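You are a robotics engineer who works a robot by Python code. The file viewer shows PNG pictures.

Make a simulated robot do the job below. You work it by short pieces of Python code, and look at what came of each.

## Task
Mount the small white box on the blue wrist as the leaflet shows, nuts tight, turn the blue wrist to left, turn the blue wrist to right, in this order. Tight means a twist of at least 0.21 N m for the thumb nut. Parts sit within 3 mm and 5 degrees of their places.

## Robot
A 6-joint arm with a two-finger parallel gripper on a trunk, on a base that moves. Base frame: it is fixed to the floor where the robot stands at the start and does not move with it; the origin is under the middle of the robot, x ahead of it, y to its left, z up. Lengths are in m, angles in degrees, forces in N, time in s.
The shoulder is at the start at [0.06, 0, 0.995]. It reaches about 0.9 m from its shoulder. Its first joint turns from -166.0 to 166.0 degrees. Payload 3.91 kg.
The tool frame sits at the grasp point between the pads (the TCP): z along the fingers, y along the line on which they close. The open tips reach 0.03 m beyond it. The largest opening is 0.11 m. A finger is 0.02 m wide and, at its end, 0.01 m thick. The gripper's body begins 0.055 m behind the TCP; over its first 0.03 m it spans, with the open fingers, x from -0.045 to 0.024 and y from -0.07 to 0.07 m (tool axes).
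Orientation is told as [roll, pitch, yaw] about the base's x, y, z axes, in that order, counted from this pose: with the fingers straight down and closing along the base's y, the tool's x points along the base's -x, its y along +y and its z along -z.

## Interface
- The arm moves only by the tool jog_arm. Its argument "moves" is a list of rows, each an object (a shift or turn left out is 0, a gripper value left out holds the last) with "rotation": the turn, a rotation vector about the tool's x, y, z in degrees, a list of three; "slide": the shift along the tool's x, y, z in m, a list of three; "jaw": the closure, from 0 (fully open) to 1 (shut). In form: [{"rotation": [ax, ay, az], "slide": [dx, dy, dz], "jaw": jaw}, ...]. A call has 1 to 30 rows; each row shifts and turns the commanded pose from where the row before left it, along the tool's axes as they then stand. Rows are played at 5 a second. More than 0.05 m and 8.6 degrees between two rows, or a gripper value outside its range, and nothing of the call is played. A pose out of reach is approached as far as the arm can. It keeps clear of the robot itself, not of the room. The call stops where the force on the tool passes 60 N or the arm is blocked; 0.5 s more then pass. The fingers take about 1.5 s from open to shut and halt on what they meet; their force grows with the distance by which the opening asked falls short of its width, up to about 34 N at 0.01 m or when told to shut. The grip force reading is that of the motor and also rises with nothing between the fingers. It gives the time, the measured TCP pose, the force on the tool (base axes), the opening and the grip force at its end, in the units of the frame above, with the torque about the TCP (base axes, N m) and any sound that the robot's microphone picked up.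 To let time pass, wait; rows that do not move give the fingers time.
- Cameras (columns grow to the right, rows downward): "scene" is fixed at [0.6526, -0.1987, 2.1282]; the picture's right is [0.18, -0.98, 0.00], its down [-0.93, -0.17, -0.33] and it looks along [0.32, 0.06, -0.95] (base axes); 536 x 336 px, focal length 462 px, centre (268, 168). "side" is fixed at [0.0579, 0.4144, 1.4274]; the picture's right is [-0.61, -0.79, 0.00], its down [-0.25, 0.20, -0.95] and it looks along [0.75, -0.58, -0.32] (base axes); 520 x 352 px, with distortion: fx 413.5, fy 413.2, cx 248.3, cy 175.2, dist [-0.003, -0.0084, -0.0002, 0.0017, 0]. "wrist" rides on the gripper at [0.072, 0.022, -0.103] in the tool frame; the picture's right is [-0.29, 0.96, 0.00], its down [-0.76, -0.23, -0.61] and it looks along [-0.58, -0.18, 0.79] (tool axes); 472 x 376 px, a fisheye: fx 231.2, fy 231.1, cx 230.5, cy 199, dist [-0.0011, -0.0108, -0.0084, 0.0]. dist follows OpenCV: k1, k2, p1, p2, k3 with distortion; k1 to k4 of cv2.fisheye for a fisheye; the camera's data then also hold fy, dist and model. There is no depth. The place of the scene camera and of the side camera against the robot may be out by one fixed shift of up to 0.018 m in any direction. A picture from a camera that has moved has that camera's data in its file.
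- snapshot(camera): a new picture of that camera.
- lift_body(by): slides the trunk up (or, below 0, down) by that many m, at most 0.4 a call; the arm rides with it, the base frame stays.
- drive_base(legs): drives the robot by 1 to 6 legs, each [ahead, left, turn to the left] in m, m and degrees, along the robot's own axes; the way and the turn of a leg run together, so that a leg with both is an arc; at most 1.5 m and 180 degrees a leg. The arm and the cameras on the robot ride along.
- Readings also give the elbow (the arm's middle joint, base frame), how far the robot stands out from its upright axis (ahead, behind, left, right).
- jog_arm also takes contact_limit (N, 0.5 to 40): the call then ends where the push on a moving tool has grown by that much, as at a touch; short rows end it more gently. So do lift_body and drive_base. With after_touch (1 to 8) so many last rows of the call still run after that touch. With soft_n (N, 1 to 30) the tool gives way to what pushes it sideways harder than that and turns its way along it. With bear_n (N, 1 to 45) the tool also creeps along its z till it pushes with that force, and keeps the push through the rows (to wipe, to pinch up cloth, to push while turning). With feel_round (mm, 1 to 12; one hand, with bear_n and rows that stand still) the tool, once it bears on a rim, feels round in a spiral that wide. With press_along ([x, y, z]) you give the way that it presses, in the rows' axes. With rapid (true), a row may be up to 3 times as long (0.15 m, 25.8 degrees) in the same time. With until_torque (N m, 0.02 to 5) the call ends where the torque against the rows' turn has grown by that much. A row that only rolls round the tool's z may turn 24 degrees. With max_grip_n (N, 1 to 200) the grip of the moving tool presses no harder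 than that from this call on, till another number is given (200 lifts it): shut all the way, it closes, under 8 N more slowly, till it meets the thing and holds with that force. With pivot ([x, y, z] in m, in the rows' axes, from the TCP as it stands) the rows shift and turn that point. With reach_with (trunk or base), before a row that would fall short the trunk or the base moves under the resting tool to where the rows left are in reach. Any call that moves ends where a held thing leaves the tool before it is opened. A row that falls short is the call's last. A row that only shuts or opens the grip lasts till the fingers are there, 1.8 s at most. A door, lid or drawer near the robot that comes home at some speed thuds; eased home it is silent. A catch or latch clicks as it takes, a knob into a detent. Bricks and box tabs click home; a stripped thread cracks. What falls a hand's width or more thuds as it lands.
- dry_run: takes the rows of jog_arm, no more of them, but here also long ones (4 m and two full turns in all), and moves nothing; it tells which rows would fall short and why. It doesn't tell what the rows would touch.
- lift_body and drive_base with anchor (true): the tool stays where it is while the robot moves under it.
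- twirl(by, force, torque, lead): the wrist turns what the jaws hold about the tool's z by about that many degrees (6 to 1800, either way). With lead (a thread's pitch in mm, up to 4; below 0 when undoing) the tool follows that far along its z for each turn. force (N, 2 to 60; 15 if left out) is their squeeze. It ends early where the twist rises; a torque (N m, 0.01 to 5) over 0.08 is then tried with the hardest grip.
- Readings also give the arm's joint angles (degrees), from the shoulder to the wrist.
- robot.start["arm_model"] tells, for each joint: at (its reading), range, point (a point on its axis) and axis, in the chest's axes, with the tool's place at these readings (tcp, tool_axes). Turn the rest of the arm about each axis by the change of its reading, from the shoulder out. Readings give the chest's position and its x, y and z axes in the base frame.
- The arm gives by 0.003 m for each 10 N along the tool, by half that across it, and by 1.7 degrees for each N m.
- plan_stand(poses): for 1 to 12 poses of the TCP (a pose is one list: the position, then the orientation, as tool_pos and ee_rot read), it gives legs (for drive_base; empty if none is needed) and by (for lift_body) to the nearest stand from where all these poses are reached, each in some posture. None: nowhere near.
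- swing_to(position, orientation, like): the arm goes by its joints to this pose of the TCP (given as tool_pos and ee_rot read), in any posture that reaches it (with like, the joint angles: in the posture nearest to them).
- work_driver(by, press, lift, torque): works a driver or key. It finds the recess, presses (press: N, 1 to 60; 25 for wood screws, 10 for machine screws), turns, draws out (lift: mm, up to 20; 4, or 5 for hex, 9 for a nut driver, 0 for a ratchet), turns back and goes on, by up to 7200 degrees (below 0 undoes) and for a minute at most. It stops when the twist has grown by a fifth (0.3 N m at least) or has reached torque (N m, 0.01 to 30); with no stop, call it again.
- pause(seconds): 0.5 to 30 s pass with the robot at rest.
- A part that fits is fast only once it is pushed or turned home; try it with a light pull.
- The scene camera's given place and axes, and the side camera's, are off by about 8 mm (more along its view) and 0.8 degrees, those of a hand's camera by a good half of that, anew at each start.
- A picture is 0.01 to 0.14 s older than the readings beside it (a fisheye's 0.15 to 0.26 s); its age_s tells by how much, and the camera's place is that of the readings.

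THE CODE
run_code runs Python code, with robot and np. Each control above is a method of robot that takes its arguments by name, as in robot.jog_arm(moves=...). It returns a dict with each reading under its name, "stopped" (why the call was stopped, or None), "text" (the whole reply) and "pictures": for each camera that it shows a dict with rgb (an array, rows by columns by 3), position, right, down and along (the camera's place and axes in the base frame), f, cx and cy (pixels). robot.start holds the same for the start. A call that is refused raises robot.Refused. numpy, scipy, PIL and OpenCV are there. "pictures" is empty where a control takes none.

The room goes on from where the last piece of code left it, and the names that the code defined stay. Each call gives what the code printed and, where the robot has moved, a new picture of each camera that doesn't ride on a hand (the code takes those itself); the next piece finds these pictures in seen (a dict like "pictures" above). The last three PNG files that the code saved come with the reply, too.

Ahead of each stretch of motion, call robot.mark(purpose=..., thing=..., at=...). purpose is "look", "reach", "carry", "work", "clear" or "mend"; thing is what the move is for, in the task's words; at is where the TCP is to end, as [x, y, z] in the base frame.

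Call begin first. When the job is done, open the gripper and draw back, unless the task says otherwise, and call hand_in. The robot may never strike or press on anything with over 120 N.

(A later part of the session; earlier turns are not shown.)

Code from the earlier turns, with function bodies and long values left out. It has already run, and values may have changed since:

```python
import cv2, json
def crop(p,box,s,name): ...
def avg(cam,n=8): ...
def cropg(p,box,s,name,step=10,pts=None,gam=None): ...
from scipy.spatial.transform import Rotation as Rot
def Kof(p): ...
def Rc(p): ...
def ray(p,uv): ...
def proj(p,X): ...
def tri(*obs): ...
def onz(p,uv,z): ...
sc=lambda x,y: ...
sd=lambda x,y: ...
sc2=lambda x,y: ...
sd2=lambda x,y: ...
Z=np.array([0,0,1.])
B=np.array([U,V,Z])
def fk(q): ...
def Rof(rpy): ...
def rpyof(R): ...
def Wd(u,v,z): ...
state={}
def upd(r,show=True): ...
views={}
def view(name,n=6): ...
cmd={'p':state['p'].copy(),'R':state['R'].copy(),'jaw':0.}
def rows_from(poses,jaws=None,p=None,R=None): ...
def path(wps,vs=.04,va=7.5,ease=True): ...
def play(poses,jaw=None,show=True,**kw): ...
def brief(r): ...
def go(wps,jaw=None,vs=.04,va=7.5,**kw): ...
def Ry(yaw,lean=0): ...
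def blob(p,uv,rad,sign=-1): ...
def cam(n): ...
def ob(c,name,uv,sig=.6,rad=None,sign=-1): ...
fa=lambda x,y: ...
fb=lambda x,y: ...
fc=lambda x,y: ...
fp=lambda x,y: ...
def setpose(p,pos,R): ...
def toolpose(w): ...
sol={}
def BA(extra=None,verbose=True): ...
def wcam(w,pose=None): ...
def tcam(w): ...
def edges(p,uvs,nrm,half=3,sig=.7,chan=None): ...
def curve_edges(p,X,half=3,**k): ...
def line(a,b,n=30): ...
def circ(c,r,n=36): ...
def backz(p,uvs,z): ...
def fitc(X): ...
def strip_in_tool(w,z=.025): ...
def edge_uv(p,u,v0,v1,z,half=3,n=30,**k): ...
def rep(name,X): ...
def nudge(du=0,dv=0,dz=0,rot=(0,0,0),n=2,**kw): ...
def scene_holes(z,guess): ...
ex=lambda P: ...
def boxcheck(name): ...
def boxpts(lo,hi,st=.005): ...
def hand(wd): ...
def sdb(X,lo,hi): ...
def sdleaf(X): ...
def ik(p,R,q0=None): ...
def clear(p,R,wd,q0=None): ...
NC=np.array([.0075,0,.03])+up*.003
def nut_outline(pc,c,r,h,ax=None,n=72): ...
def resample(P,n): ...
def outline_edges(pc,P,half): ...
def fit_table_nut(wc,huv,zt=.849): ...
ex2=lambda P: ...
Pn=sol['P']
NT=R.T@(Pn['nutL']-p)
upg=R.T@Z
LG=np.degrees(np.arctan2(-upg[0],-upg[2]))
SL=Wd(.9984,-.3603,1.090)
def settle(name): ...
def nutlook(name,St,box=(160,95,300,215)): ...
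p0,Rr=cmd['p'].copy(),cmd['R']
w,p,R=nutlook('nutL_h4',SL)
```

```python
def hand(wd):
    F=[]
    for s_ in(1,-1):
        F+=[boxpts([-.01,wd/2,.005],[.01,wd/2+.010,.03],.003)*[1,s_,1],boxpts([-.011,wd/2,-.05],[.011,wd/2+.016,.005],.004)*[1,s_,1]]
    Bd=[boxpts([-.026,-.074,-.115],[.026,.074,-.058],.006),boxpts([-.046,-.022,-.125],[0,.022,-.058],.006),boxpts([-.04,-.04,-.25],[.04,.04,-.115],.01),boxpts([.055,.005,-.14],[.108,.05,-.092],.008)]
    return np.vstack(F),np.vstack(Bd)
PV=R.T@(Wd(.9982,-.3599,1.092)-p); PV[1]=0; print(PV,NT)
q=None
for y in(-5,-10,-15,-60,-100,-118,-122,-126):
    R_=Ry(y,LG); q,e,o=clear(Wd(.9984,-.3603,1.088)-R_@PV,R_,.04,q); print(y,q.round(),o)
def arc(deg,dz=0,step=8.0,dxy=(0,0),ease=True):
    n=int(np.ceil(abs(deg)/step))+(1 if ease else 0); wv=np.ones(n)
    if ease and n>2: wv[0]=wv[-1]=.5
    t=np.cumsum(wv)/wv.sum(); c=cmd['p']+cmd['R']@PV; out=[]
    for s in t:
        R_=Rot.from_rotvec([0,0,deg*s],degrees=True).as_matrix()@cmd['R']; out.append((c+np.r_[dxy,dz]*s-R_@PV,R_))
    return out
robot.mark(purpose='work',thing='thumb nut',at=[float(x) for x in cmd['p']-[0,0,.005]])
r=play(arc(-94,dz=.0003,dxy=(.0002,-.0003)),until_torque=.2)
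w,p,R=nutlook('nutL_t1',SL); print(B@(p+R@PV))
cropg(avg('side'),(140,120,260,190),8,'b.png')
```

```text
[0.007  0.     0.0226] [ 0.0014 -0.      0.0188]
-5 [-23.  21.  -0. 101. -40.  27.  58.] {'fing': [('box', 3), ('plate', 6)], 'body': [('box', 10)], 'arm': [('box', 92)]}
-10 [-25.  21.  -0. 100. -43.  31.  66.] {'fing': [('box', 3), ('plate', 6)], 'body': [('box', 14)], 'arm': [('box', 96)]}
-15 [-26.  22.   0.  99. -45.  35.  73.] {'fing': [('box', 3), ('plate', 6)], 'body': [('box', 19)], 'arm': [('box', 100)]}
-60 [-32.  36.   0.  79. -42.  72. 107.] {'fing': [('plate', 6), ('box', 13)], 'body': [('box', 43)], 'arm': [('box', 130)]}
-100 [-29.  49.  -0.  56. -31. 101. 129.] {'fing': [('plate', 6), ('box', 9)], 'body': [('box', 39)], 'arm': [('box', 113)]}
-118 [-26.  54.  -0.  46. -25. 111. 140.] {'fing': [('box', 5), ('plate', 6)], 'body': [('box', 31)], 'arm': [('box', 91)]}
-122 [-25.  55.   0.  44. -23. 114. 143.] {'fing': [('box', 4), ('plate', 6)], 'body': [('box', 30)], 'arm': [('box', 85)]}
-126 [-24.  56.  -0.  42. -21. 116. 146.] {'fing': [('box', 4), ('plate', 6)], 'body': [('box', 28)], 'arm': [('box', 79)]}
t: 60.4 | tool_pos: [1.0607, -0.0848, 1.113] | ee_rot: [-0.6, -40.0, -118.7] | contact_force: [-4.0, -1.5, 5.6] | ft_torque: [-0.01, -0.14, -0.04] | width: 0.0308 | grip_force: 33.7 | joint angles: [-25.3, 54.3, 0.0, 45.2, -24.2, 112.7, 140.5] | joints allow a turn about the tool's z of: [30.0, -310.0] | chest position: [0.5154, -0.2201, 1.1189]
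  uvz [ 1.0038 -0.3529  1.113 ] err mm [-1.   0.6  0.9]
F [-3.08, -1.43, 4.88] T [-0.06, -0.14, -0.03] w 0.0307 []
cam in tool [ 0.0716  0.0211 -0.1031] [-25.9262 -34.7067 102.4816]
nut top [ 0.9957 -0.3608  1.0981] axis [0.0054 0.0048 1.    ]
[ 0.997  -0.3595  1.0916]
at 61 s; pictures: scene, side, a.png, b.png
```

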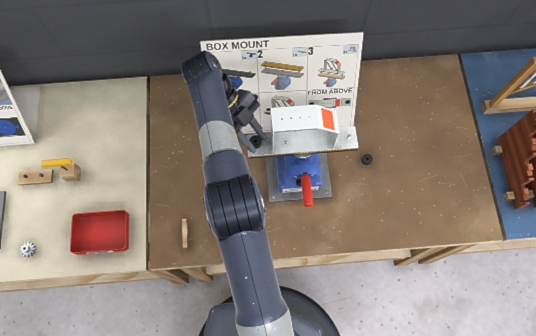

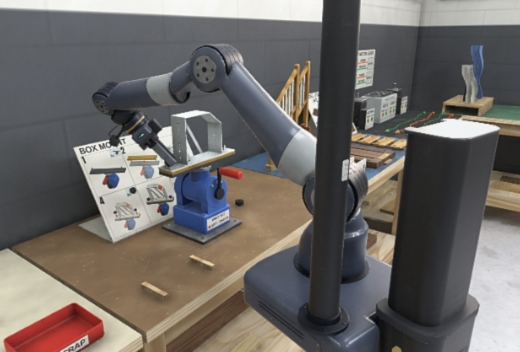

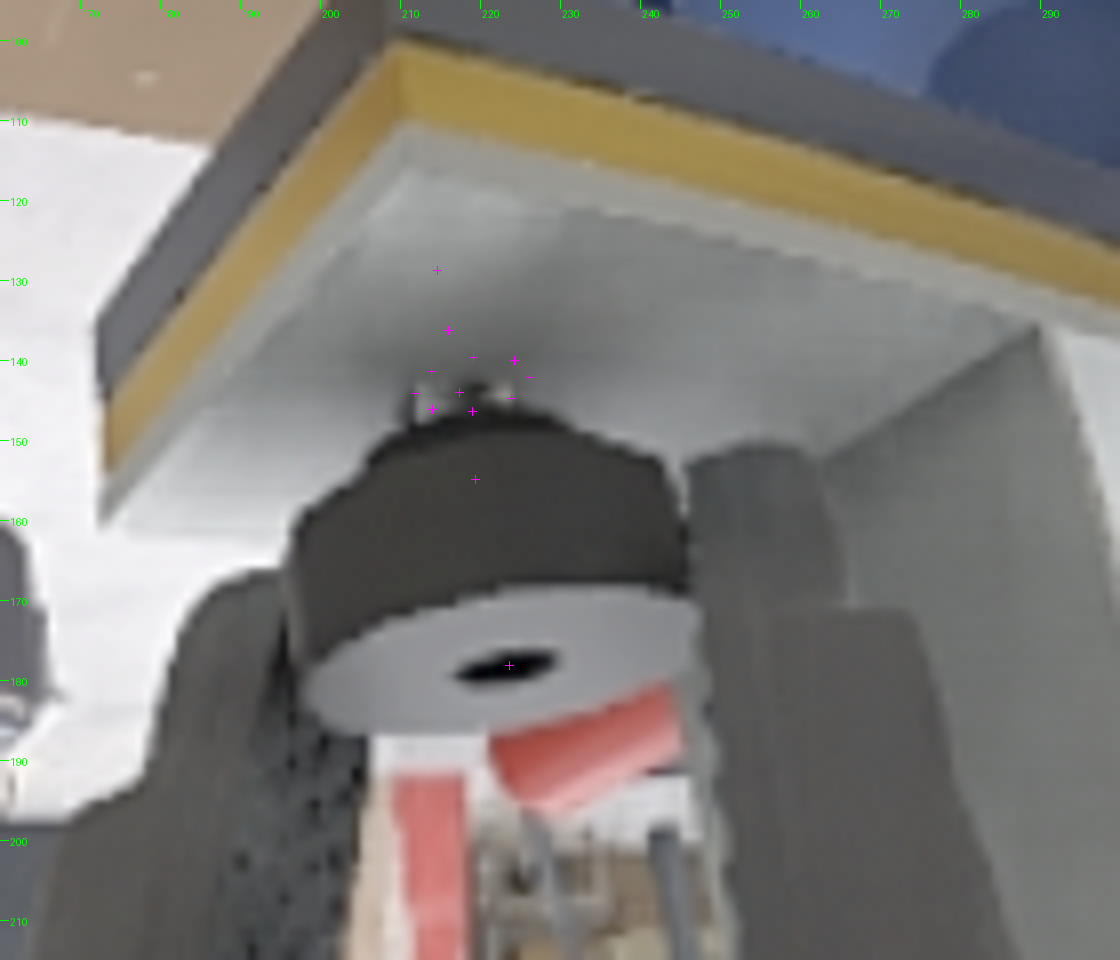

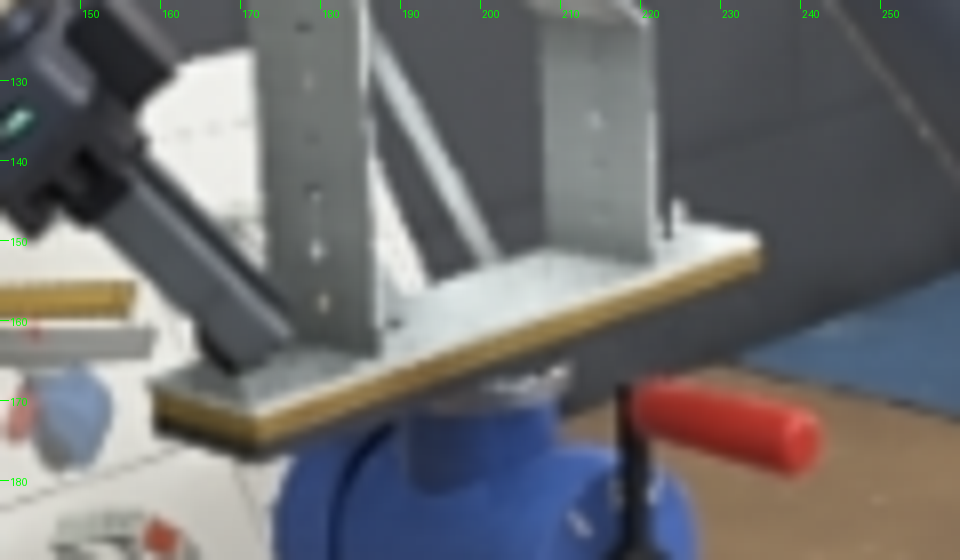

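```python
JO,JC=.655,.775
def yaw_now(): return rpyof(cmd['R'])[2]
def axtorque(r,St):
    F=np.array(r.get('mean force',r['contact_force'])); return r['ft_torque'][2]+np.cross(np.array(r['tool_pos'])-St,F)[2]
def stroke(St,y0,y1,rise,dz,lim=.12,jc=None,dxy=(0,0)):
    a=[(cmd['p'],cmd['R'])]+arc(y0-yaw_now(),dz=rise,dxy=dxy); a.append(a[-1])
    r=upd(robot.jog_arm(moves=rows_from(a,[JO]*(len(a)-1)+[jc or JC])),False); cmd['p'],cmd['R']=a[-1]
    s0=(r['contact_force'],r['ft_torque'],r['width'],r['grip_force'])
    if r['stopped'] or np.linalg.norm(r['contact_force'])>14: print('halt',r['text']); return False
    r=play(arc(y1-y0,dz=dz),until_torque=lim,show=False)
    print('t',r['t'],'grip',s0,'end',r['contact_force'],r['ft_torque'],r['width'],'tz %.3f'%axtorque(r,St),B@(state['p']+state['R']@PV),r['ee_rot'],r['stopped'],[l for l in r['text'].split('\n') if 'sound' in l or 'heard' in l])
    return not r['stopped'] and np.linalg.norm(r['contact_force'])<14
def gap(name,St,corner_guess,cuv=None):
    w=settle(name); wc=wcam(w); p,R=toolpose(w)
    h=np.array(blob(w,proj(wc,p+R@NT)[0],9)); o,d=ray(wc,h); s=((St-o)[:2]@d[:2])/(d[:2]@d[:2]); print('hole px',h,'top z by pose',(o+s*d)[2])
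    return w,h
w1=views['nutL_t1']; h1=np.array(blob(w1,(223.3,178.3),9))
def shift(a,b,box):
    A=cv2.cvtColor(a['rgb'],cv2.COLOR_RGB2GRAY).astype(np.float32); Bq=cv2.cvtColor(b['rgb'],cv2.COLOR_RGB2GRAY).astype(np.float32)
    up_=lambda x:cv2.resize(x,None,fx=8,fy=8,interpolation=cv2.INTER_CUBIC); m=14
    T=up_(A[box[1]:box[3],box[0]:box[2]]); I=up_(Bq[box[1]-m:box[3]+m,box[0]-m:box[2]+m]); res=cv2.matchTemplate(I,T,cv2.TM_CCOEFF_NORMED); _,mx,_,loc=cv2.minMaxLoc(res); return np.array(loc)/8-m
for i in range(3):
    ok=stroke(SL,-14,-119,.0012 if i==0 else .0005,-.0009,dxy=(-.0003,0) if i==0 else (0,0))
    if not ok: break
w,h=gap('nutL_t2',SL,None); s=shift(w1,w,(195,95,230,122)); print('hole shift',h-h1,'plate shift',s,'sunk mm',(s-(h-h1))[1]/1.42)
cropg(w,(160,95,300,215),8,'a.png',step=10,gam=.6)
```

```text
t 68.7 grip ([0.6, 0.9, 0.2], [0.04, 0.01, 0.02], 0.0299, 18.2) end [-1.1, -0.9, 3.9] [-0.2, -0.11, -0.03] 0.0298 tz -0.025 [ 0.9968 -0.3604  1.0923] [-0.7, -40.0, -119.1] None []
t 76.9 grip ([0.2, 1.4, 1.0], [-0.01, -0.03, 0.06], 0.0301, 17.2) end [-3.0, -1.8, 1.6] [-0.05, 0.16, 0.0] 0.029 tz 0.015 [ 0.9971 -0.3607  1.091 ] [-0.8, -40.2, -118.9] None []
t 84.6 grip ([0.3, 0.3, 0.2], [0.01, 0.01, 0.05], 0.0307, 20.1) end [-2.9, -1.8, 1.8] [-0.09, 0.15, 0.01] 0.0306 tz 0.025 [ 0.9968 -0.3605  1.09  ] [-1.0, -40.2, -119.0] None []
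F [-3.3, -2.94, 1.79] T [-0.03, 0.22, 0.04] w 0.0306 []
cam in tool [ 0.0728  0.0202 -0.1042] [-25.9599 -34.4922 102.6405]
hole px [223.1714 178.8374] top z by pose 1.0980227323872185
hole shift [-0.4562 -0.1685] plate shift [0.  0.5] sunk mm 0.4707468099329409
at 85 s; pictures: scene, side, a.png
```

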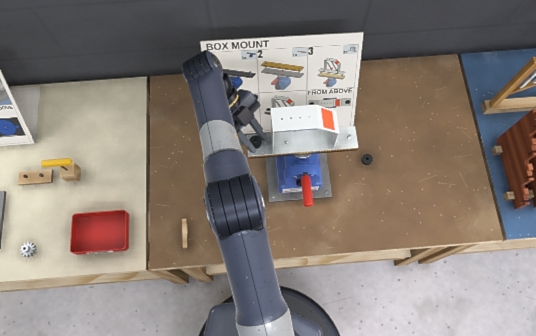

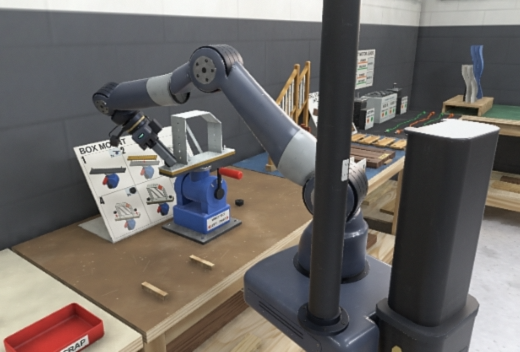

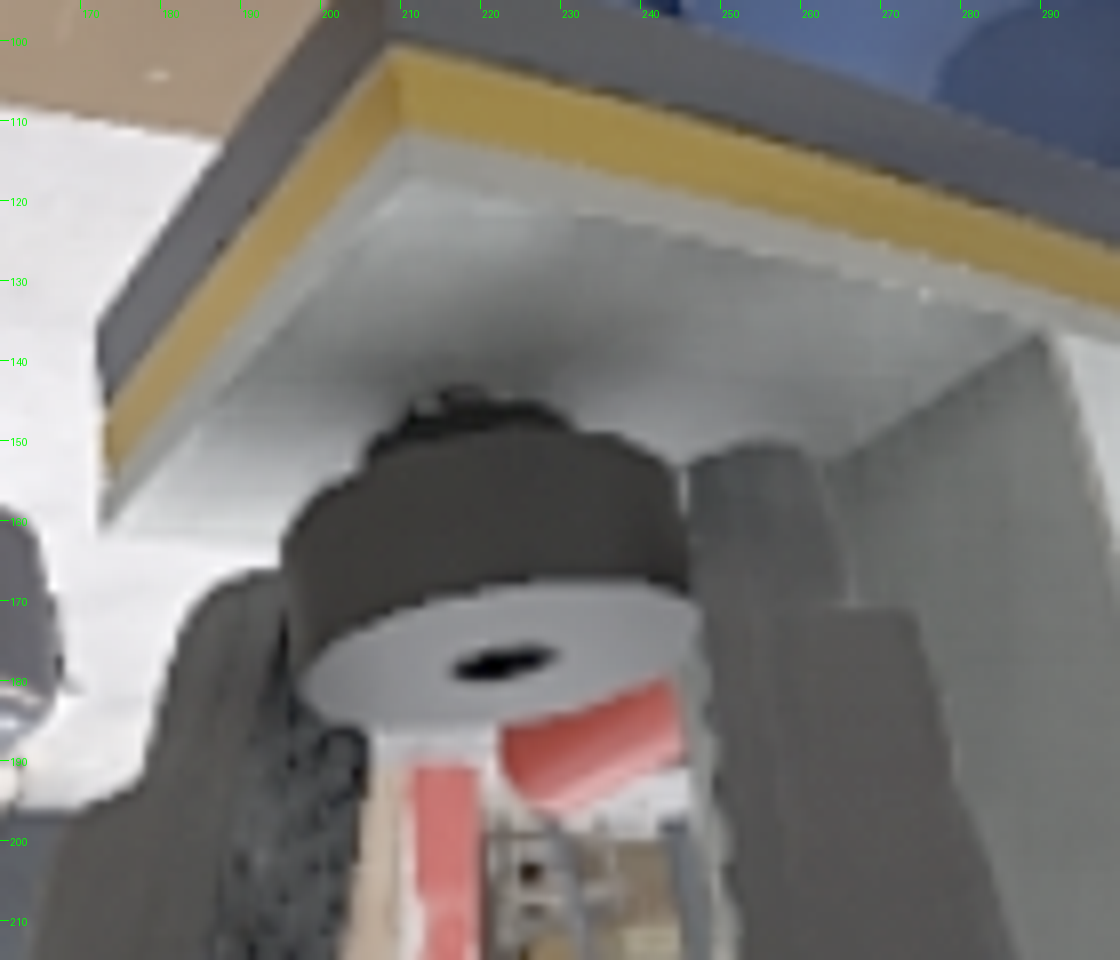

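```python
def stroke(St,y0,y1,rise,dz,lim=.12,jc=None,dxy=(0,0),step=8.0,fix=None):
    dxy=np.array(dxy); a=[(cmd['p'],cmd['R'])]+arc(y0-yaw_now(),dz=rise,dxy=-dxy)
    if fix is not None:
        n=len(a)-1
        for i in range(1,n+1):
            c=a[i][0]+a[i][1]@PV; R_=Rot.from_rotvec(np.array(fix)*i/n).as_matrix()@a[i][1]; a[i]=(c-R_@PV,R_)
    a.append(a[-1])
    r=upd(robot.jog_arm(moves=rows_from(a,[JO]*(len(a)-1)+[jc or JC])),False); cmd['p'],cmd['R']=a[-1]
    s0=(r['contact_force'],r['width'],r['grip_force'],(B@(state['p']+state['R']@PV)).round(4).tolist(),np.degrees((state['R']@upg)[:2]).round(1).tolist())
    if r['stopped'] or np.linalg.norm(r['contact_force'])>10: print('halt',r['text']); return False
    r=play(arc(y1-y0,dz=dz,dxy=dxy,step=step),until_torque=lim,show=False)
    print('t',r['t'],'grip',*s0,'end',r['contact_force'],r['ft_torque'],'tz %.3f'%axtorque(r,St),B@(state['p']+state['R']@PV),np.degrees((state['R']@upg)[:2]).round(1),r['ee_rot'][2],r['stopped'],[l for l in r['text'].split('\n') if 'sound' in l or 'heard' in l])
    return not r['stopped'] and np.linalg.norm(r['contact_force'])<12
upg=Ry(0,LG).T@Z
for i in range(8):
    ok=stroke(SL,-14,-119,.0002,-.00053,dxy=(-.0005,-.0004),jc=.76,fix=.4*np.cross(state['R']@upg,Z) if i==0 else None)
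    if not ok: break
w,h=gap('nutL_t3',SL,None); s=shift(w1,w,(195,95,230,122)); print('hole shift',h-h1,'plate shift',s,'sunk mm',(s-(h-h1))[1]/1.42)
cropg(w,(160,95,300,215),8,'a.png',step=10,gam=.6)
```

```text
t 93.0 grip [-0.4, 0.9, 0.0] 0.0307 14.0 [0.9985, -0.3585, 1.0913] [-0.7, -0.2] end [-0.3, -1.7, 1.3] [-0.22, -0.14, 0.04] tz 0.037 [ 0.9979 -0.3578  1.0908] [0.7 0.4] -119.1 None []
t 101.2 grip [-0.5, 0.2, 0.8] 0.0291 8.6 [0.9989, -0.3588, 1.0908] [-0.7, 0.3] end [-0.5, -2.7, 2.2] [-0.03, 0.05, 0.07] tz 0.060 [ 0.9994 -0.3591  1.0903] [0.7 0.3] -119.3 None []
t 109.2 grip [0.3, -2.2, 0.6] 0.0309 16.0 [0.9994, -0.3596, 1.0899] [-0.7, 0.3] end [-2.9, -4.2, 2.0] [-0.08, 0.03, 0.04] tz 0.053 [ 0.9973 -0.3588  1.0896] [0.8 0.4] -118.9 None []
t 117.2 grip [0.7, -1.1, 1.8] 0.0312 14.6 [0.9995, -0.3611, 1.091] [-0.6, 0.1] end [-3.9, -2.9, 2.4] [-0.21, -0.05, 0.02] tz 0.042 [ 0.9977 -0.3595  1.0907] [1.  0.3] -118.8 None []
t 125.5 grip [1.5, -1.7, 0.2] 0.0293 10.3 [0.9982, -0.3584, 1.0916] [-0.5, 0.4] end [-2.3, -4.2, 2.3] [-0.02, 0.08, 0.04] tz 0.046 [ 0.9977 -0.3588  1.0895] [0.7 0.3] -119.2 None []
t 133.6 grip [-0.2, -2.4, 1.3] 0.031 16.4 [0.9983, -0.3582, 1.0895] [-0.8, -0.0] end [-0.7, -2.7, -0.4] [0.01, 0.03, 0.05] tz 0.045 [ 0.9983 -0.359   1.0888] [0.8 0.3] -118.7 None []
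t 141.5 grip [-0.2, -2.4, 0.4] 0.031 15.1 [0.9985, -0.3599, 1.0887] [-0.6, 0.2] end [-0.8, -2.7, 1.9] [-0.21, -0.08, 0.04] tz 0.037 [ 0.9982 -0.3585  1.0907] [0.7 0.3] -118.7 None []
t 149.4 grip [-1.0, -4.7, 0.7] 0.0296 10.9 [0.9979, -0.3586, 1.0903] [-0.5, 0.3] end [-1.5, -4.3, 0.2] [-0.04, 0.0, 0.05] tz 0.049 [ 0.9969 -0.3594  1.0913] [0.8 0.4] -119.0 None []
F [-0.47, -4.1, -0.12] T [-0.05, 0.04, 0.05] w 0.0295 []
cam in tool [ 0.074   0.0214 -0.1013] [-25.7499 -34.6752 102.6125]
hole px [223.0472 176.0217] top z by pose 1.0959088193031012
hole shift [-0.5804 -2.9841] plate shift [0.625 2.875] sunk mm 4.126147868966617
at 150 s; pictures: scene, side, a.png
```

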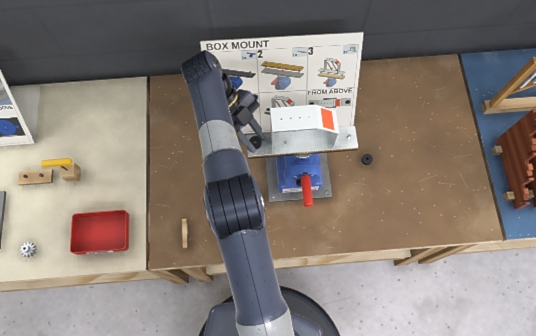

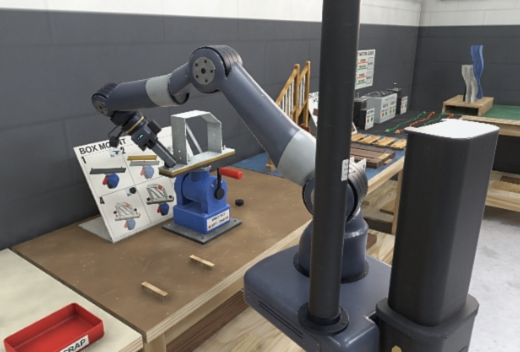

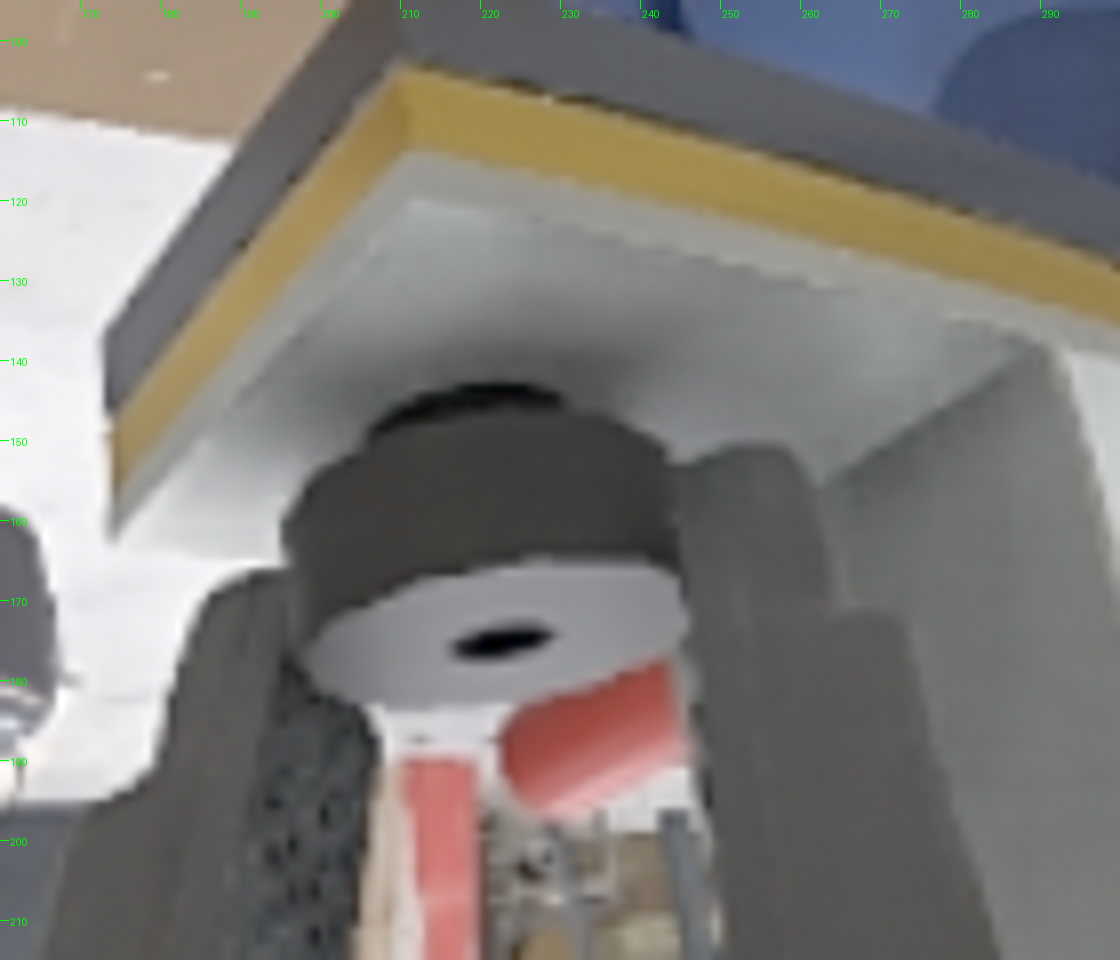

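```python
def stroke(St,y0,y1,corr,dz=-.0005,lim=.12,jc=.76,step=8.0,dxy=(0,0)):
    a=[(cmd['p'],cmd['R'])]+arc(y0-yaw_now(),dz=corr[2],dxy=corr[:2]); a.append(a[-1])
    r=upd(robot.jog_arm(moves=rows_from(a,[JO]*(len(a)-1)+[jc])),False); cmd['p'],cmd['R']=a[-1]
    state['gp']=state['p']+state['R']@PV
    s0=(r['contact_force'],r['width'],r['grip_force'],(B@state['gp']).round(4).tolist(),'tz0 %.3f'%axtorque(r,St))
    if r['stopped'] or np.linalg.norm(r['contact_force'])>10: print('halt',r['text']); return False
    r=play(arc(y1-y0,dz=dz,dxy=dxy,step=step),until_torque=lim,show=False); state['tz']=axtorque(r,St)
    print('t',r['t'],'grip',*s0,'end',r['contact_force'],r['ft_torque'],'tz %.3f'%state['tz'],B@(state['p']+state['R']@PV),r['ee_rot'],r['stopped'],[l for l in r['text'].split('\n') if 'sound' in l or 'heard' in l])
    return not r['stopped'] and np.linalg.norm(r['contact_force'])<12 and state['tz']<.11
zt=1.0916-.0041+.0004; corr=Wd(0,-.001,-.0019)
for i in range(8):
    ok=stroke(SL,-14,-119,corr,jc=.77,dxy=(-.0003,-.0003))
    err=np.r_[SL[:2],zt]-state['gp']; corr=np.clip(.45*err,-.001,.001)+[.0002,.0002,0]; zt-=.00037
    if not ok: break
w,h=gap('nutL_t4',SL,None)
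cropg(w,(160,95,300,215),8,'a.png',step=10,gam=.6)
cropg(avg('side'),(140,120,260,190),8,'b.png')
```

```text
t 158.6 grip [1.3, -2.5, 1.5] 0.0308 18.4 [0.9985, -0.3592, 1.0887] tz0 0.039 end [-3.8, -0.1, 2.7] [-0.11, 0.05, 0.0] tz 0.036 [ 0.9971 -0.3583  1.0867] [-0.8, -40.2, -118.9] None []
t 166.9 grip [0.5, 1.7, 0.7] 0.0309 17.8 [0.9987, -0.3597, 1.0865] tz0 0.013 end [0.7, -2.0, 0.3] [-0.01, -0.06, 0.02] tz 0.006 [ 0.9975 -0.3593  1.0865] [-0.8, -40.6, -118.7] stopped in row 15: the torque grew by the amount asked; the commanded pose is now the measured one []
F [0.87, -2.77, 0.18] T [0.09, 0.1, 0.0] w 0.0311 []
cam in tool [ 0.0732  0.0211 -0.1027] [-25.9091 -34.6827 102.4887]
hole px [222.803  175.9689] top z by pose 1.0917860619109756
at 167 s; pictures: scene, side, a.png, b.png
```

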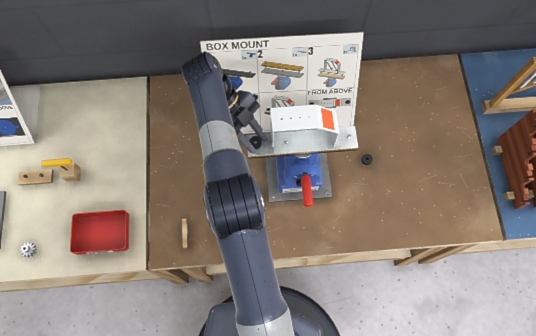

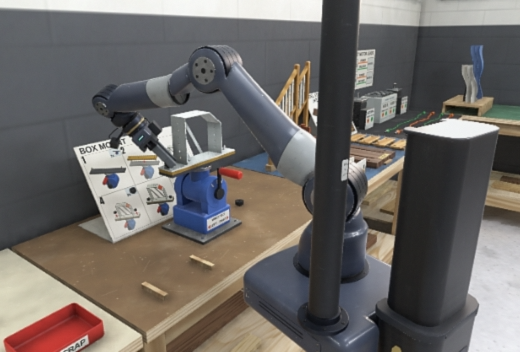

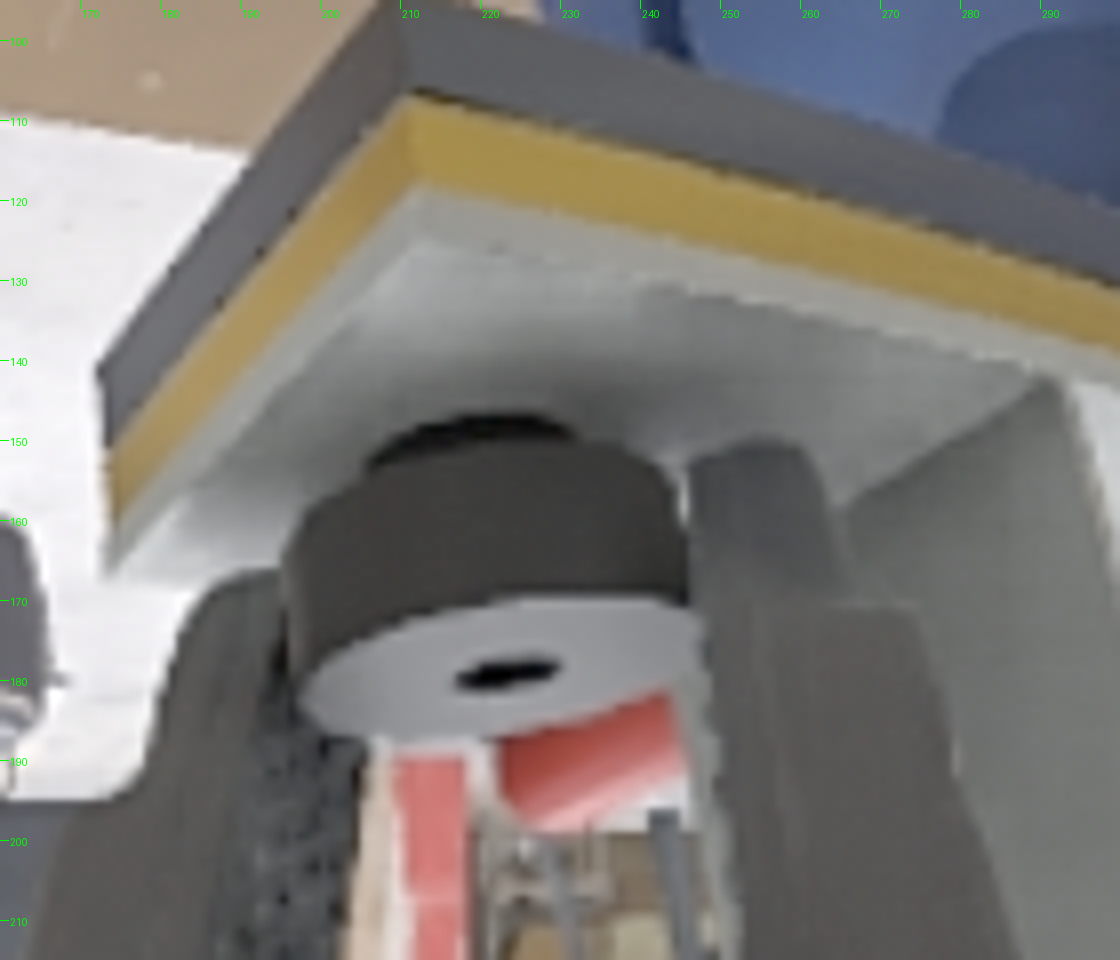

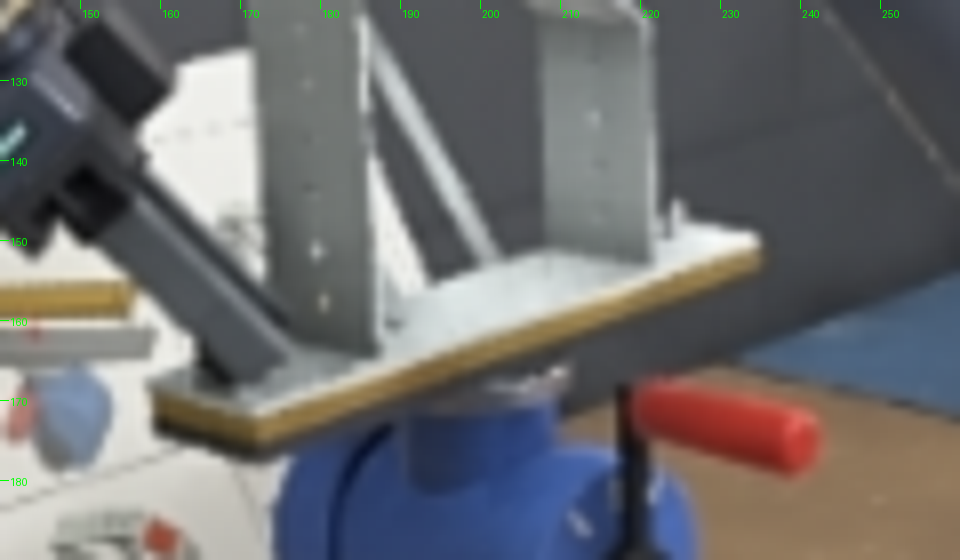

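```python
c=cmd['p']+cmd['R']@PV
ok=stroke(SL,-14,-119,np.array([0,0,.0003]),jc=.77,dxy=(-.0003,-.0003),lim=.16,step=5)
```

```text
t 172.9 grip [1.6, 2.1, 0.6] 0.0293 14.5 [0.9974, -0.3592, 1.0867] tz0 0.023 end [0.9, -0.1, -0.1] [-0.03, 0.02, -0.05] tz -0.053 [ 0.997  -0.3593  1.0859] [0.0, -40.7, -21.6] stopped in row 3: the torque grew by the amount asked; the commanded pose is now the measured one []
at 173 s; pictures: scene, side
```

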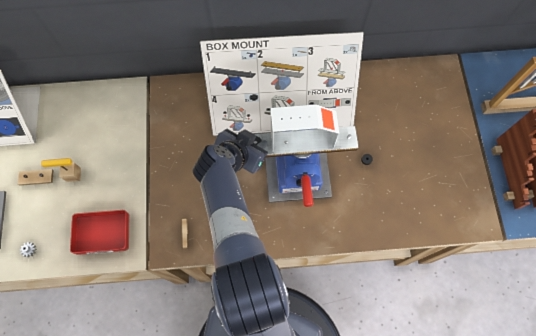

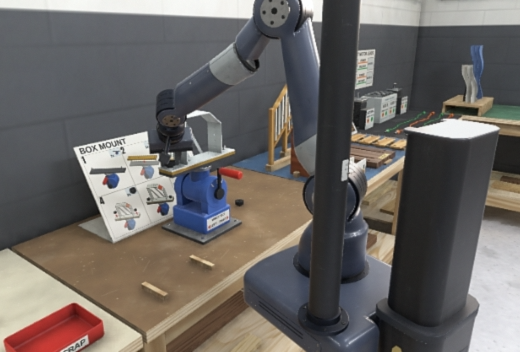

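```python
def tighten(St,target=.31,st=2.5,nmax=25,first_jaw=True):
    for i in range(nmax):
        a=arc(-st,step=st,ease=False); jaws=None
        if i==0 and first_jaw: a=[(cmd['p'],cmd['R'])]+a; jaws=[1,1]
        r=upd(robot.jog_arm(moves=rows_from(a,jaws)),False); cmd['p'],cmd['R']=a[-1]; tz=axtorque(r,St)
        print(r['t'],r['ee_rot'],r['contact_force'],r['ft_torque'],'tz %.3f'%tz,r['width'],r['grip_force'],r['stopped'],[l for l in r['text'].split('\n') if 'sound' in l or 'heard' in l])
        if tz>=target or r['stopped'] or np.linalg.norm(r['contact_force'])>12: break
tighten(SL,nmax=6,st=2)
```

```text
173.7 [0.0, -40.5, -22.8] [1.7, 0.4, 0.3] [0.0, -0.27, 0.37] tz 0.359 0.0288 33.0 None []
at 174 s; pictures: scene, side
```

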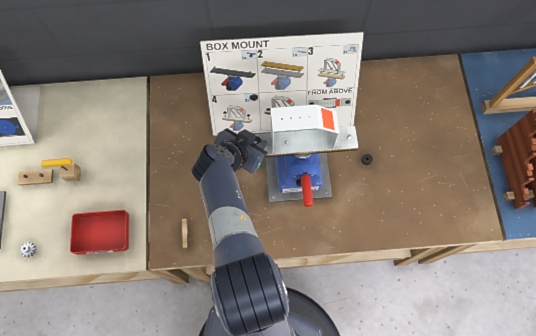

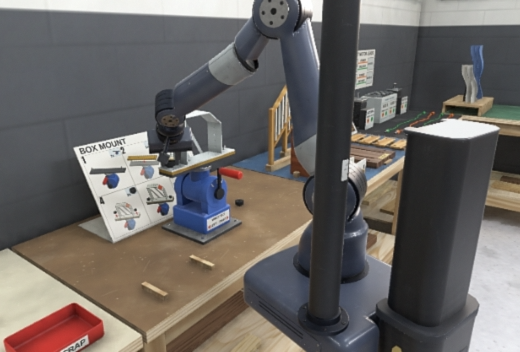

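```python
r=upd(robot.pause(seconds=1),False); brief(r); print(axtorque(r,SL))
w=view('nutL_tight')
cropg(w,(160,95,300,215),8,'a.png',step=10,gam=.6)
cropg(avg('side'),(140,120,260,190),8,'b.png')
```

```text
t: 174.7 | tool_pos: [1.0471, -0.089, 1.1076] | ee_rot: [-0.2, -40.6, -23.3] | contact_force: [1.6, -0.5, -0.1] | mean force: [1.75, 0.65, 0.03] | ft_torque: [0.33, -0.22, 0.33] | width: 0.0288 | grip_force: 32.9 | joint angles: [-28.7, 24.4, 0.0, 96.8, -49.2, 42.0, 83.9] | chest position: [0.5159, -0.2194, 1.1188]
  uvz [ 0.9896 -0.3535  1.1076] err mm [-0.  -0.1  0. ]
0.3158196856170641
cam in tool [ 0.073   0.023  -0.1035] [-26.0554 -34.5362 102.5685]
at 175 s; pictures: scene, side, a.png, b.png
```

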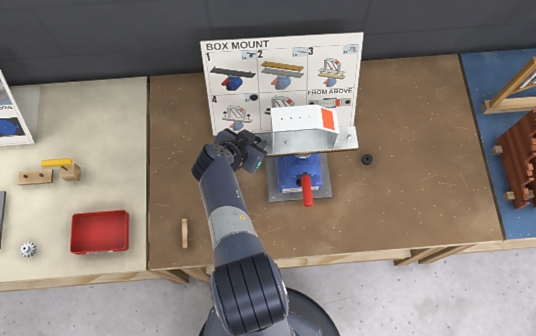

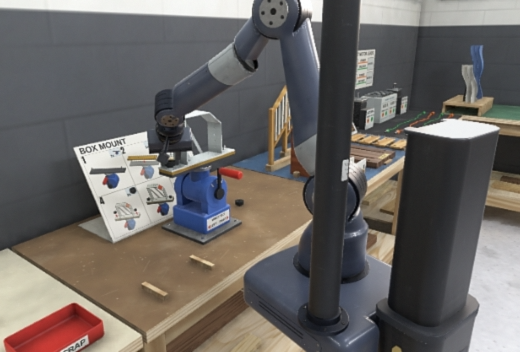

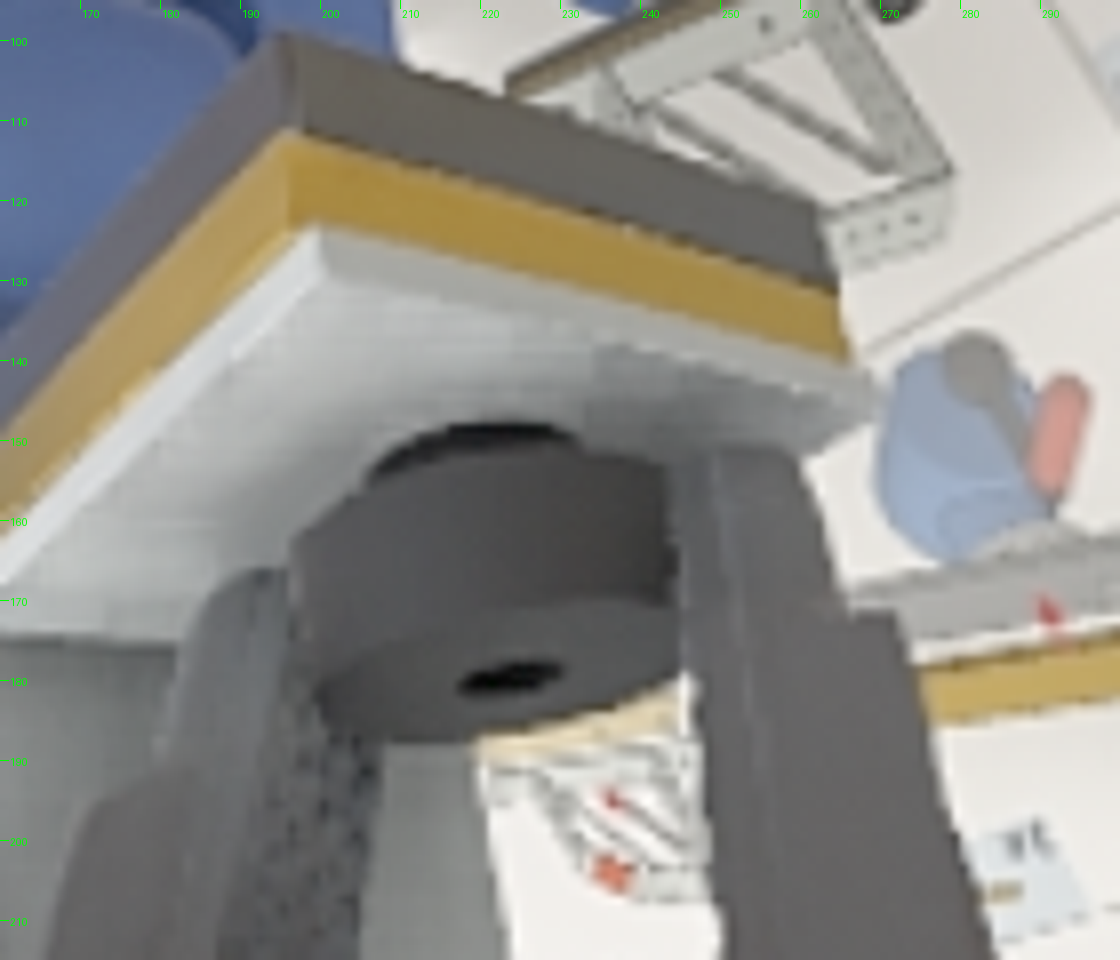

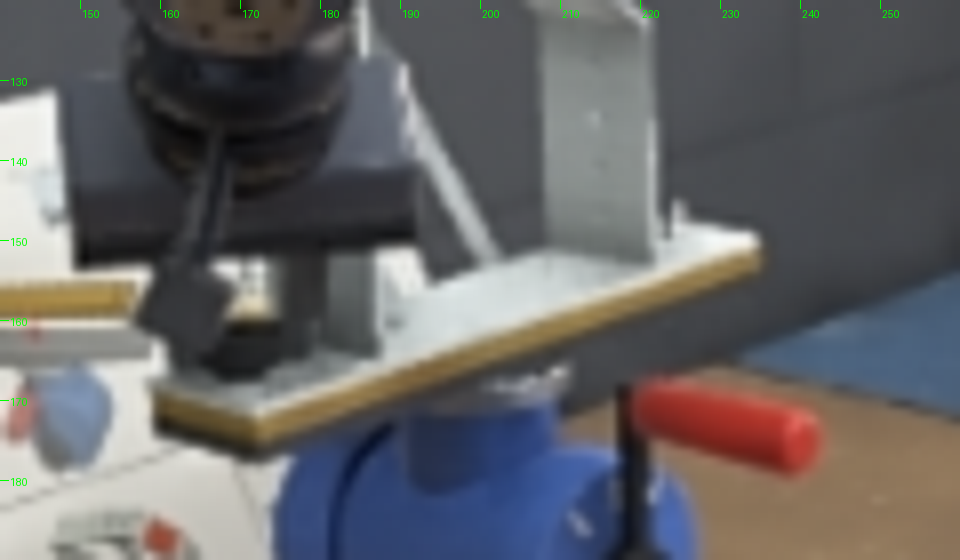

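```python
R=cmd['R']; p0=cmd['p'].copy()
poses=path([(p0-R[:,2]*.04,R),(Wd(.90,-.335,1.165),Ry(0,LG)),(Wd(.87,-.39,1.17),Ry(25,LG))])
q=None
for p_,R_ in poses[1::2]+poses[-1:]:
    q,e,o=clear(p_,R_,.05,q); print(B@p_,q.round(),round(e,3),o)
print(robot.dry_run(moves=rows_from(poses))['text'])
# the way after the step to the right
keep=(dict(state),dict(cmd)); d=Wd(0,-.225,0)
state['r']=dict(state['r']); state['r']['chest position']=list(np.array(state['r']['chest position'])+d); cmd['p'],cmd['R']=poses[-1][0]+d,poses[-1][1]
Rn=Ry(85,LG); pn=np.r_[Pn['nutR'][:2],.8575]-Rn@NC; pre=pn-Rn[:,2]*.035+[0,0,.02]
po2=path([(Wd(.94,-.72,1.10),Ry(60,LG)),(pre,Rn)])
for p_,R_ in po2[1::2]+po2[-1:]+[(pn,Rn)]:
    q,e,o=clear(p_,R_,.053,q); print(B@p_,q.round(),round(e,3),o)
for y in(100,147,152,42):
    R_=Ry(y,LG); q,e,o=clear(Wd(.9957,-.5903,1.088)-R_@PV,R_,.04,q); print(y,q.round(),o)
state.update(keep[0]); cmd.update(keep[1])
```

```text
[ 0.9684 -0.337   1.1385] [-32.  19.  -0.  98. -46.  47.  82.] 0.0 {'fing': [('box', 17), ('plate', 36)], 'body': [('box', 49)], 'arm': [('box', 144)]}
[ 0.923  -0.3315  1.1584] [-31.   8.   0. 107. -40.  40.  66.] 0.0 {'fing': [('box', 42), ('plate', 65)], 'body': [('box', 77)], 'arm': [('box', 178)]}
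[ 0.8953 -0.3387  1.1662] [-26.   0.  -0. 113. -26.  32.  39.] 0.0 {'fing': [('box', 56), ('plate', 87)], 'body': [('box', 92)], 'arm': [('box', 194)]}
[ 0.878  -0.3666  1.1694] [-13.  -4.  -0. 116.   7.  29. -10.] 0.0 {'fing': [('box', 61), ('wrist', 93)], 'body': [('box', 96)], 'arm': [('box', 198)]}
[ 0.87 -0.39  1.17] [ -3.  -4.   0. 116.  27.  34. -40.] 0.0 {'fing': [('box', 65), ('handle', 83)], 'body': [('box', 101)], 'arm': [('box', 203)]}
[ 0.87 -0.39  1.17] [ -3.  -4.   0. 116.  27.  34. -40.] 0.0 {'fing': [('box', 65), ('handle', 83)], 'body': [('box', 101)], 'arm': [('box', 203)]}
every row is in reach
[ 0.8881 -0.6524  1.162 ] [  7.   3.  -0. 111.  40.  41. -66.] 0.0 {'fing': [('boxR', 86), ('plate', 95)], 'body': [('boxS', 132)], 'arm': [('boxS', 232)]}
[ 0.9176 -0.702   1.1321] [ 16.  17.  -0. 101.  47.  53. -91.] 0.0 {'fing': [('plate', 77), ('boxR', 114)], 'body': [('boxR', 144)], 'arm': [('boxR', 245)]}
[ 0.9456 -0.7215  1.0905] [  17.   30.    0.   92.   46.   61. -105.] 0.0 {'fing': [('plate', 72), ('boxR', 128)], 'body': [('plate', 137)], 'arm': [('plate', 240)]}
[ 0.9712 -0.7251  1.0252] [  16.   42.    0.   84.   46.   63. -116.] 0.0 {'fing': [('plate', 86), ('boxR', 145)], 'body': [('plate', 108)], 'arm': [('plate', 206)]}
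[ 0.9912 -0.717   0.9477] [  14.   55.    0.   77.   45.   63. -125.] 0.0 {'fing': [('table', 69), ('plate', 127)], 'body': [('table', 100)], 'arm': [('plate', 174)]}
[ 0.9952 -0.7131  0.9293] [  13.   58.    0.   76.   45.   63. -126.] 0.0 {'fing': [('table', 50), ('leaf', 115)], 'body': [('table', 81)], 'arm': [('plate', 166)]}
[ 1.0028 -0.692   0.8824] [  11.   63.    0.   75.   48.   59. -129.] 0.0 {'fing': [('table', 3), ('leaf', 86)], 'body': [('table', 35)], 'arm': [('plate', 138)]}
100 [   1.   39.    0.   73.   39.   80. -113.] {'fing': [('plate', 6), ('boxR', 18)], 'body': [('boxR', 48)], 'arm': [('boxR', 148)]}
147 [  -5.   54.    0.   47.   25.  111. -140.] {'fing': [('boxR', 4), ('plate', 6)], 'body': [('boxR', 33)], 'arm': [('boxS', 111)]}
152 [  -6.   55.    0.   45.   23.  114. -144.] {'fing': [('boxR', 4), ('plate', 6)], 'body': [('boxR', 29)], 'arm': [('boxS', 104)]}
42 [ -5.  22.   0. 100.  45.  34. -71.] {'fing': [('boxR', 3), ('plate', 6)], 'body': [('boxR', 18)], 'arm': [('boxS', 115)]}
at 175 s; pictures: scene, side
```

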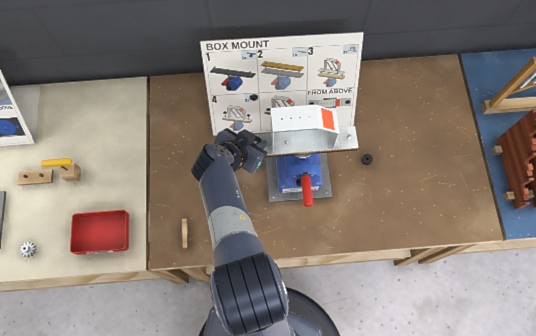

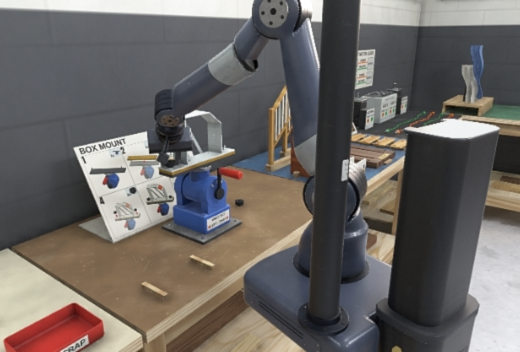

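```python
robot.mark(purpose='clear',thing='thumb nut',at=[float(x) for x in poses[-1][0]])
a=[(cmd['p'],cmd['R'])]+poses
r=upd(robot.jog_arm(moves=rows_from(a,[JO]*4+[.52]*(len(a)-4))),False); cmd['p'],cmd['R']=a[-1]; brief(r)
assert not r['stopped']
robot.mark(purpose='reach',thing='thumb nut',at=[float(x) for x in pn])
hd=np.radians(-.85); dl=Rot.from_rotvec([0,0,-hd]).apply(Wd(.003,-.23,0))
r=upd(robot.drive_base(legs=[[float(dl[0]),float(dl[1]),0]])); cmd['p'],cmd['R']=state['p'].copy(),state['R'].copy(); print(B@np.array(r['chest position']))
assert not r['stopped']
r=go([(Wd(.94,-.72,1.10),Ry(60,LG)),(pre,Rn)])
w=settle('nutR_pre'); wc=wcam(w)
cropg(w,(160,85,300,205),8,'a.png',step=10,gam=.6,pts=np.r_[proj(wc,circ(Pn['nutR'],.016,16)),proj(wc,Pn['nutR'])])
cropg(avg('side'),(140,100,310,260),6,'b.png')
cropg(avg('scene'),(230,100,400,210),7,'c.png')
```

```text
t: 178.2 | tool_pos: [0.9424, -0.1512, 1.1703] | ee_rot: [-0.3, -39.5, 25.3] | contact_force: [0.3, -0.2, -0.1] | ft_torque: [-0.03, 0.05, -0.02] | width: 0.0529 | grip_force: 0.2 | joint angles: [-4.1, -3.5, 0.0, 115.3, 25.2, 33.2, -38.8] | joints allow a turn about the tool's z of: [210.0, -130.0] | chest position: [0.5154, -0.2195, 1.1201]
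  uvz [ 0.8725 -0.3869  1.1703] err mm [1.6 3.6 0.3]
t: 180.1
tool_pos: [1.005, -0.37, 1.1701]
ee_rot: [0.1, -39.6, 25.4]
contact_force: [-0.6, -0.6, 0.2]
ft_torque: [-0.02, -0.01, 0.01]
width: 0.0529
grip_force: 0.1
joint angles: [-3.8, -3.5, 0.0, 115.4, 26.0, 33.4, -39.4]
elbow: [0.5868, -0.4454, 1.4835]
trunk travel left (down, up): [-0.56, 0.03]
robot x, y, heading: [0.5783, -0.4419, -0.2]
stands out: [0.465, 0.296, 0.296, 0.296]
chest position: [0.5789, -0.4408, 1.1203]
chest axes: [[1.0, -0.0077, 0.0001], [0.0077, 1.0, -0.0009], [-0.0001, 0.0009, 1.0]]
uvz [ 0.8771 -0.6144  1.1701]
[ 0.4471 -0.5741  1.1203]
t: 183.3 | tool_pos: [1.1433, -0.4375, 0.9315] | ee_rot: [-0.2, -39.7, 85.3] | contact_force: [-0.1, 0.1, -0.8] | ft_torque: [-0.04, 0.01, -0.02] | width: 0.0529 | grip_force: 0.0 | joint angles: [13.9, 56.7, 0.0, 77.4, 45.4, 62.5, -127.3] | joints allow a turn about the tool's z of: [300.0, -40.0] | chest position: [0.5786, -0.441, 1.1196]
  uvz [ 0.9936 -0.715   0.9315] err mm [-1.1 -2.3  2.2]
F [0.3, -0.05, 0.05] T [0.01, -0.01, 0.03] w 0.0529 []
cam in tool [ 0.0721  0.0226 -0.1014] [-25.7819 -34.7883 102.5062]
at 184 s; pictures: scene, side, a.png, b.png, c.png
```

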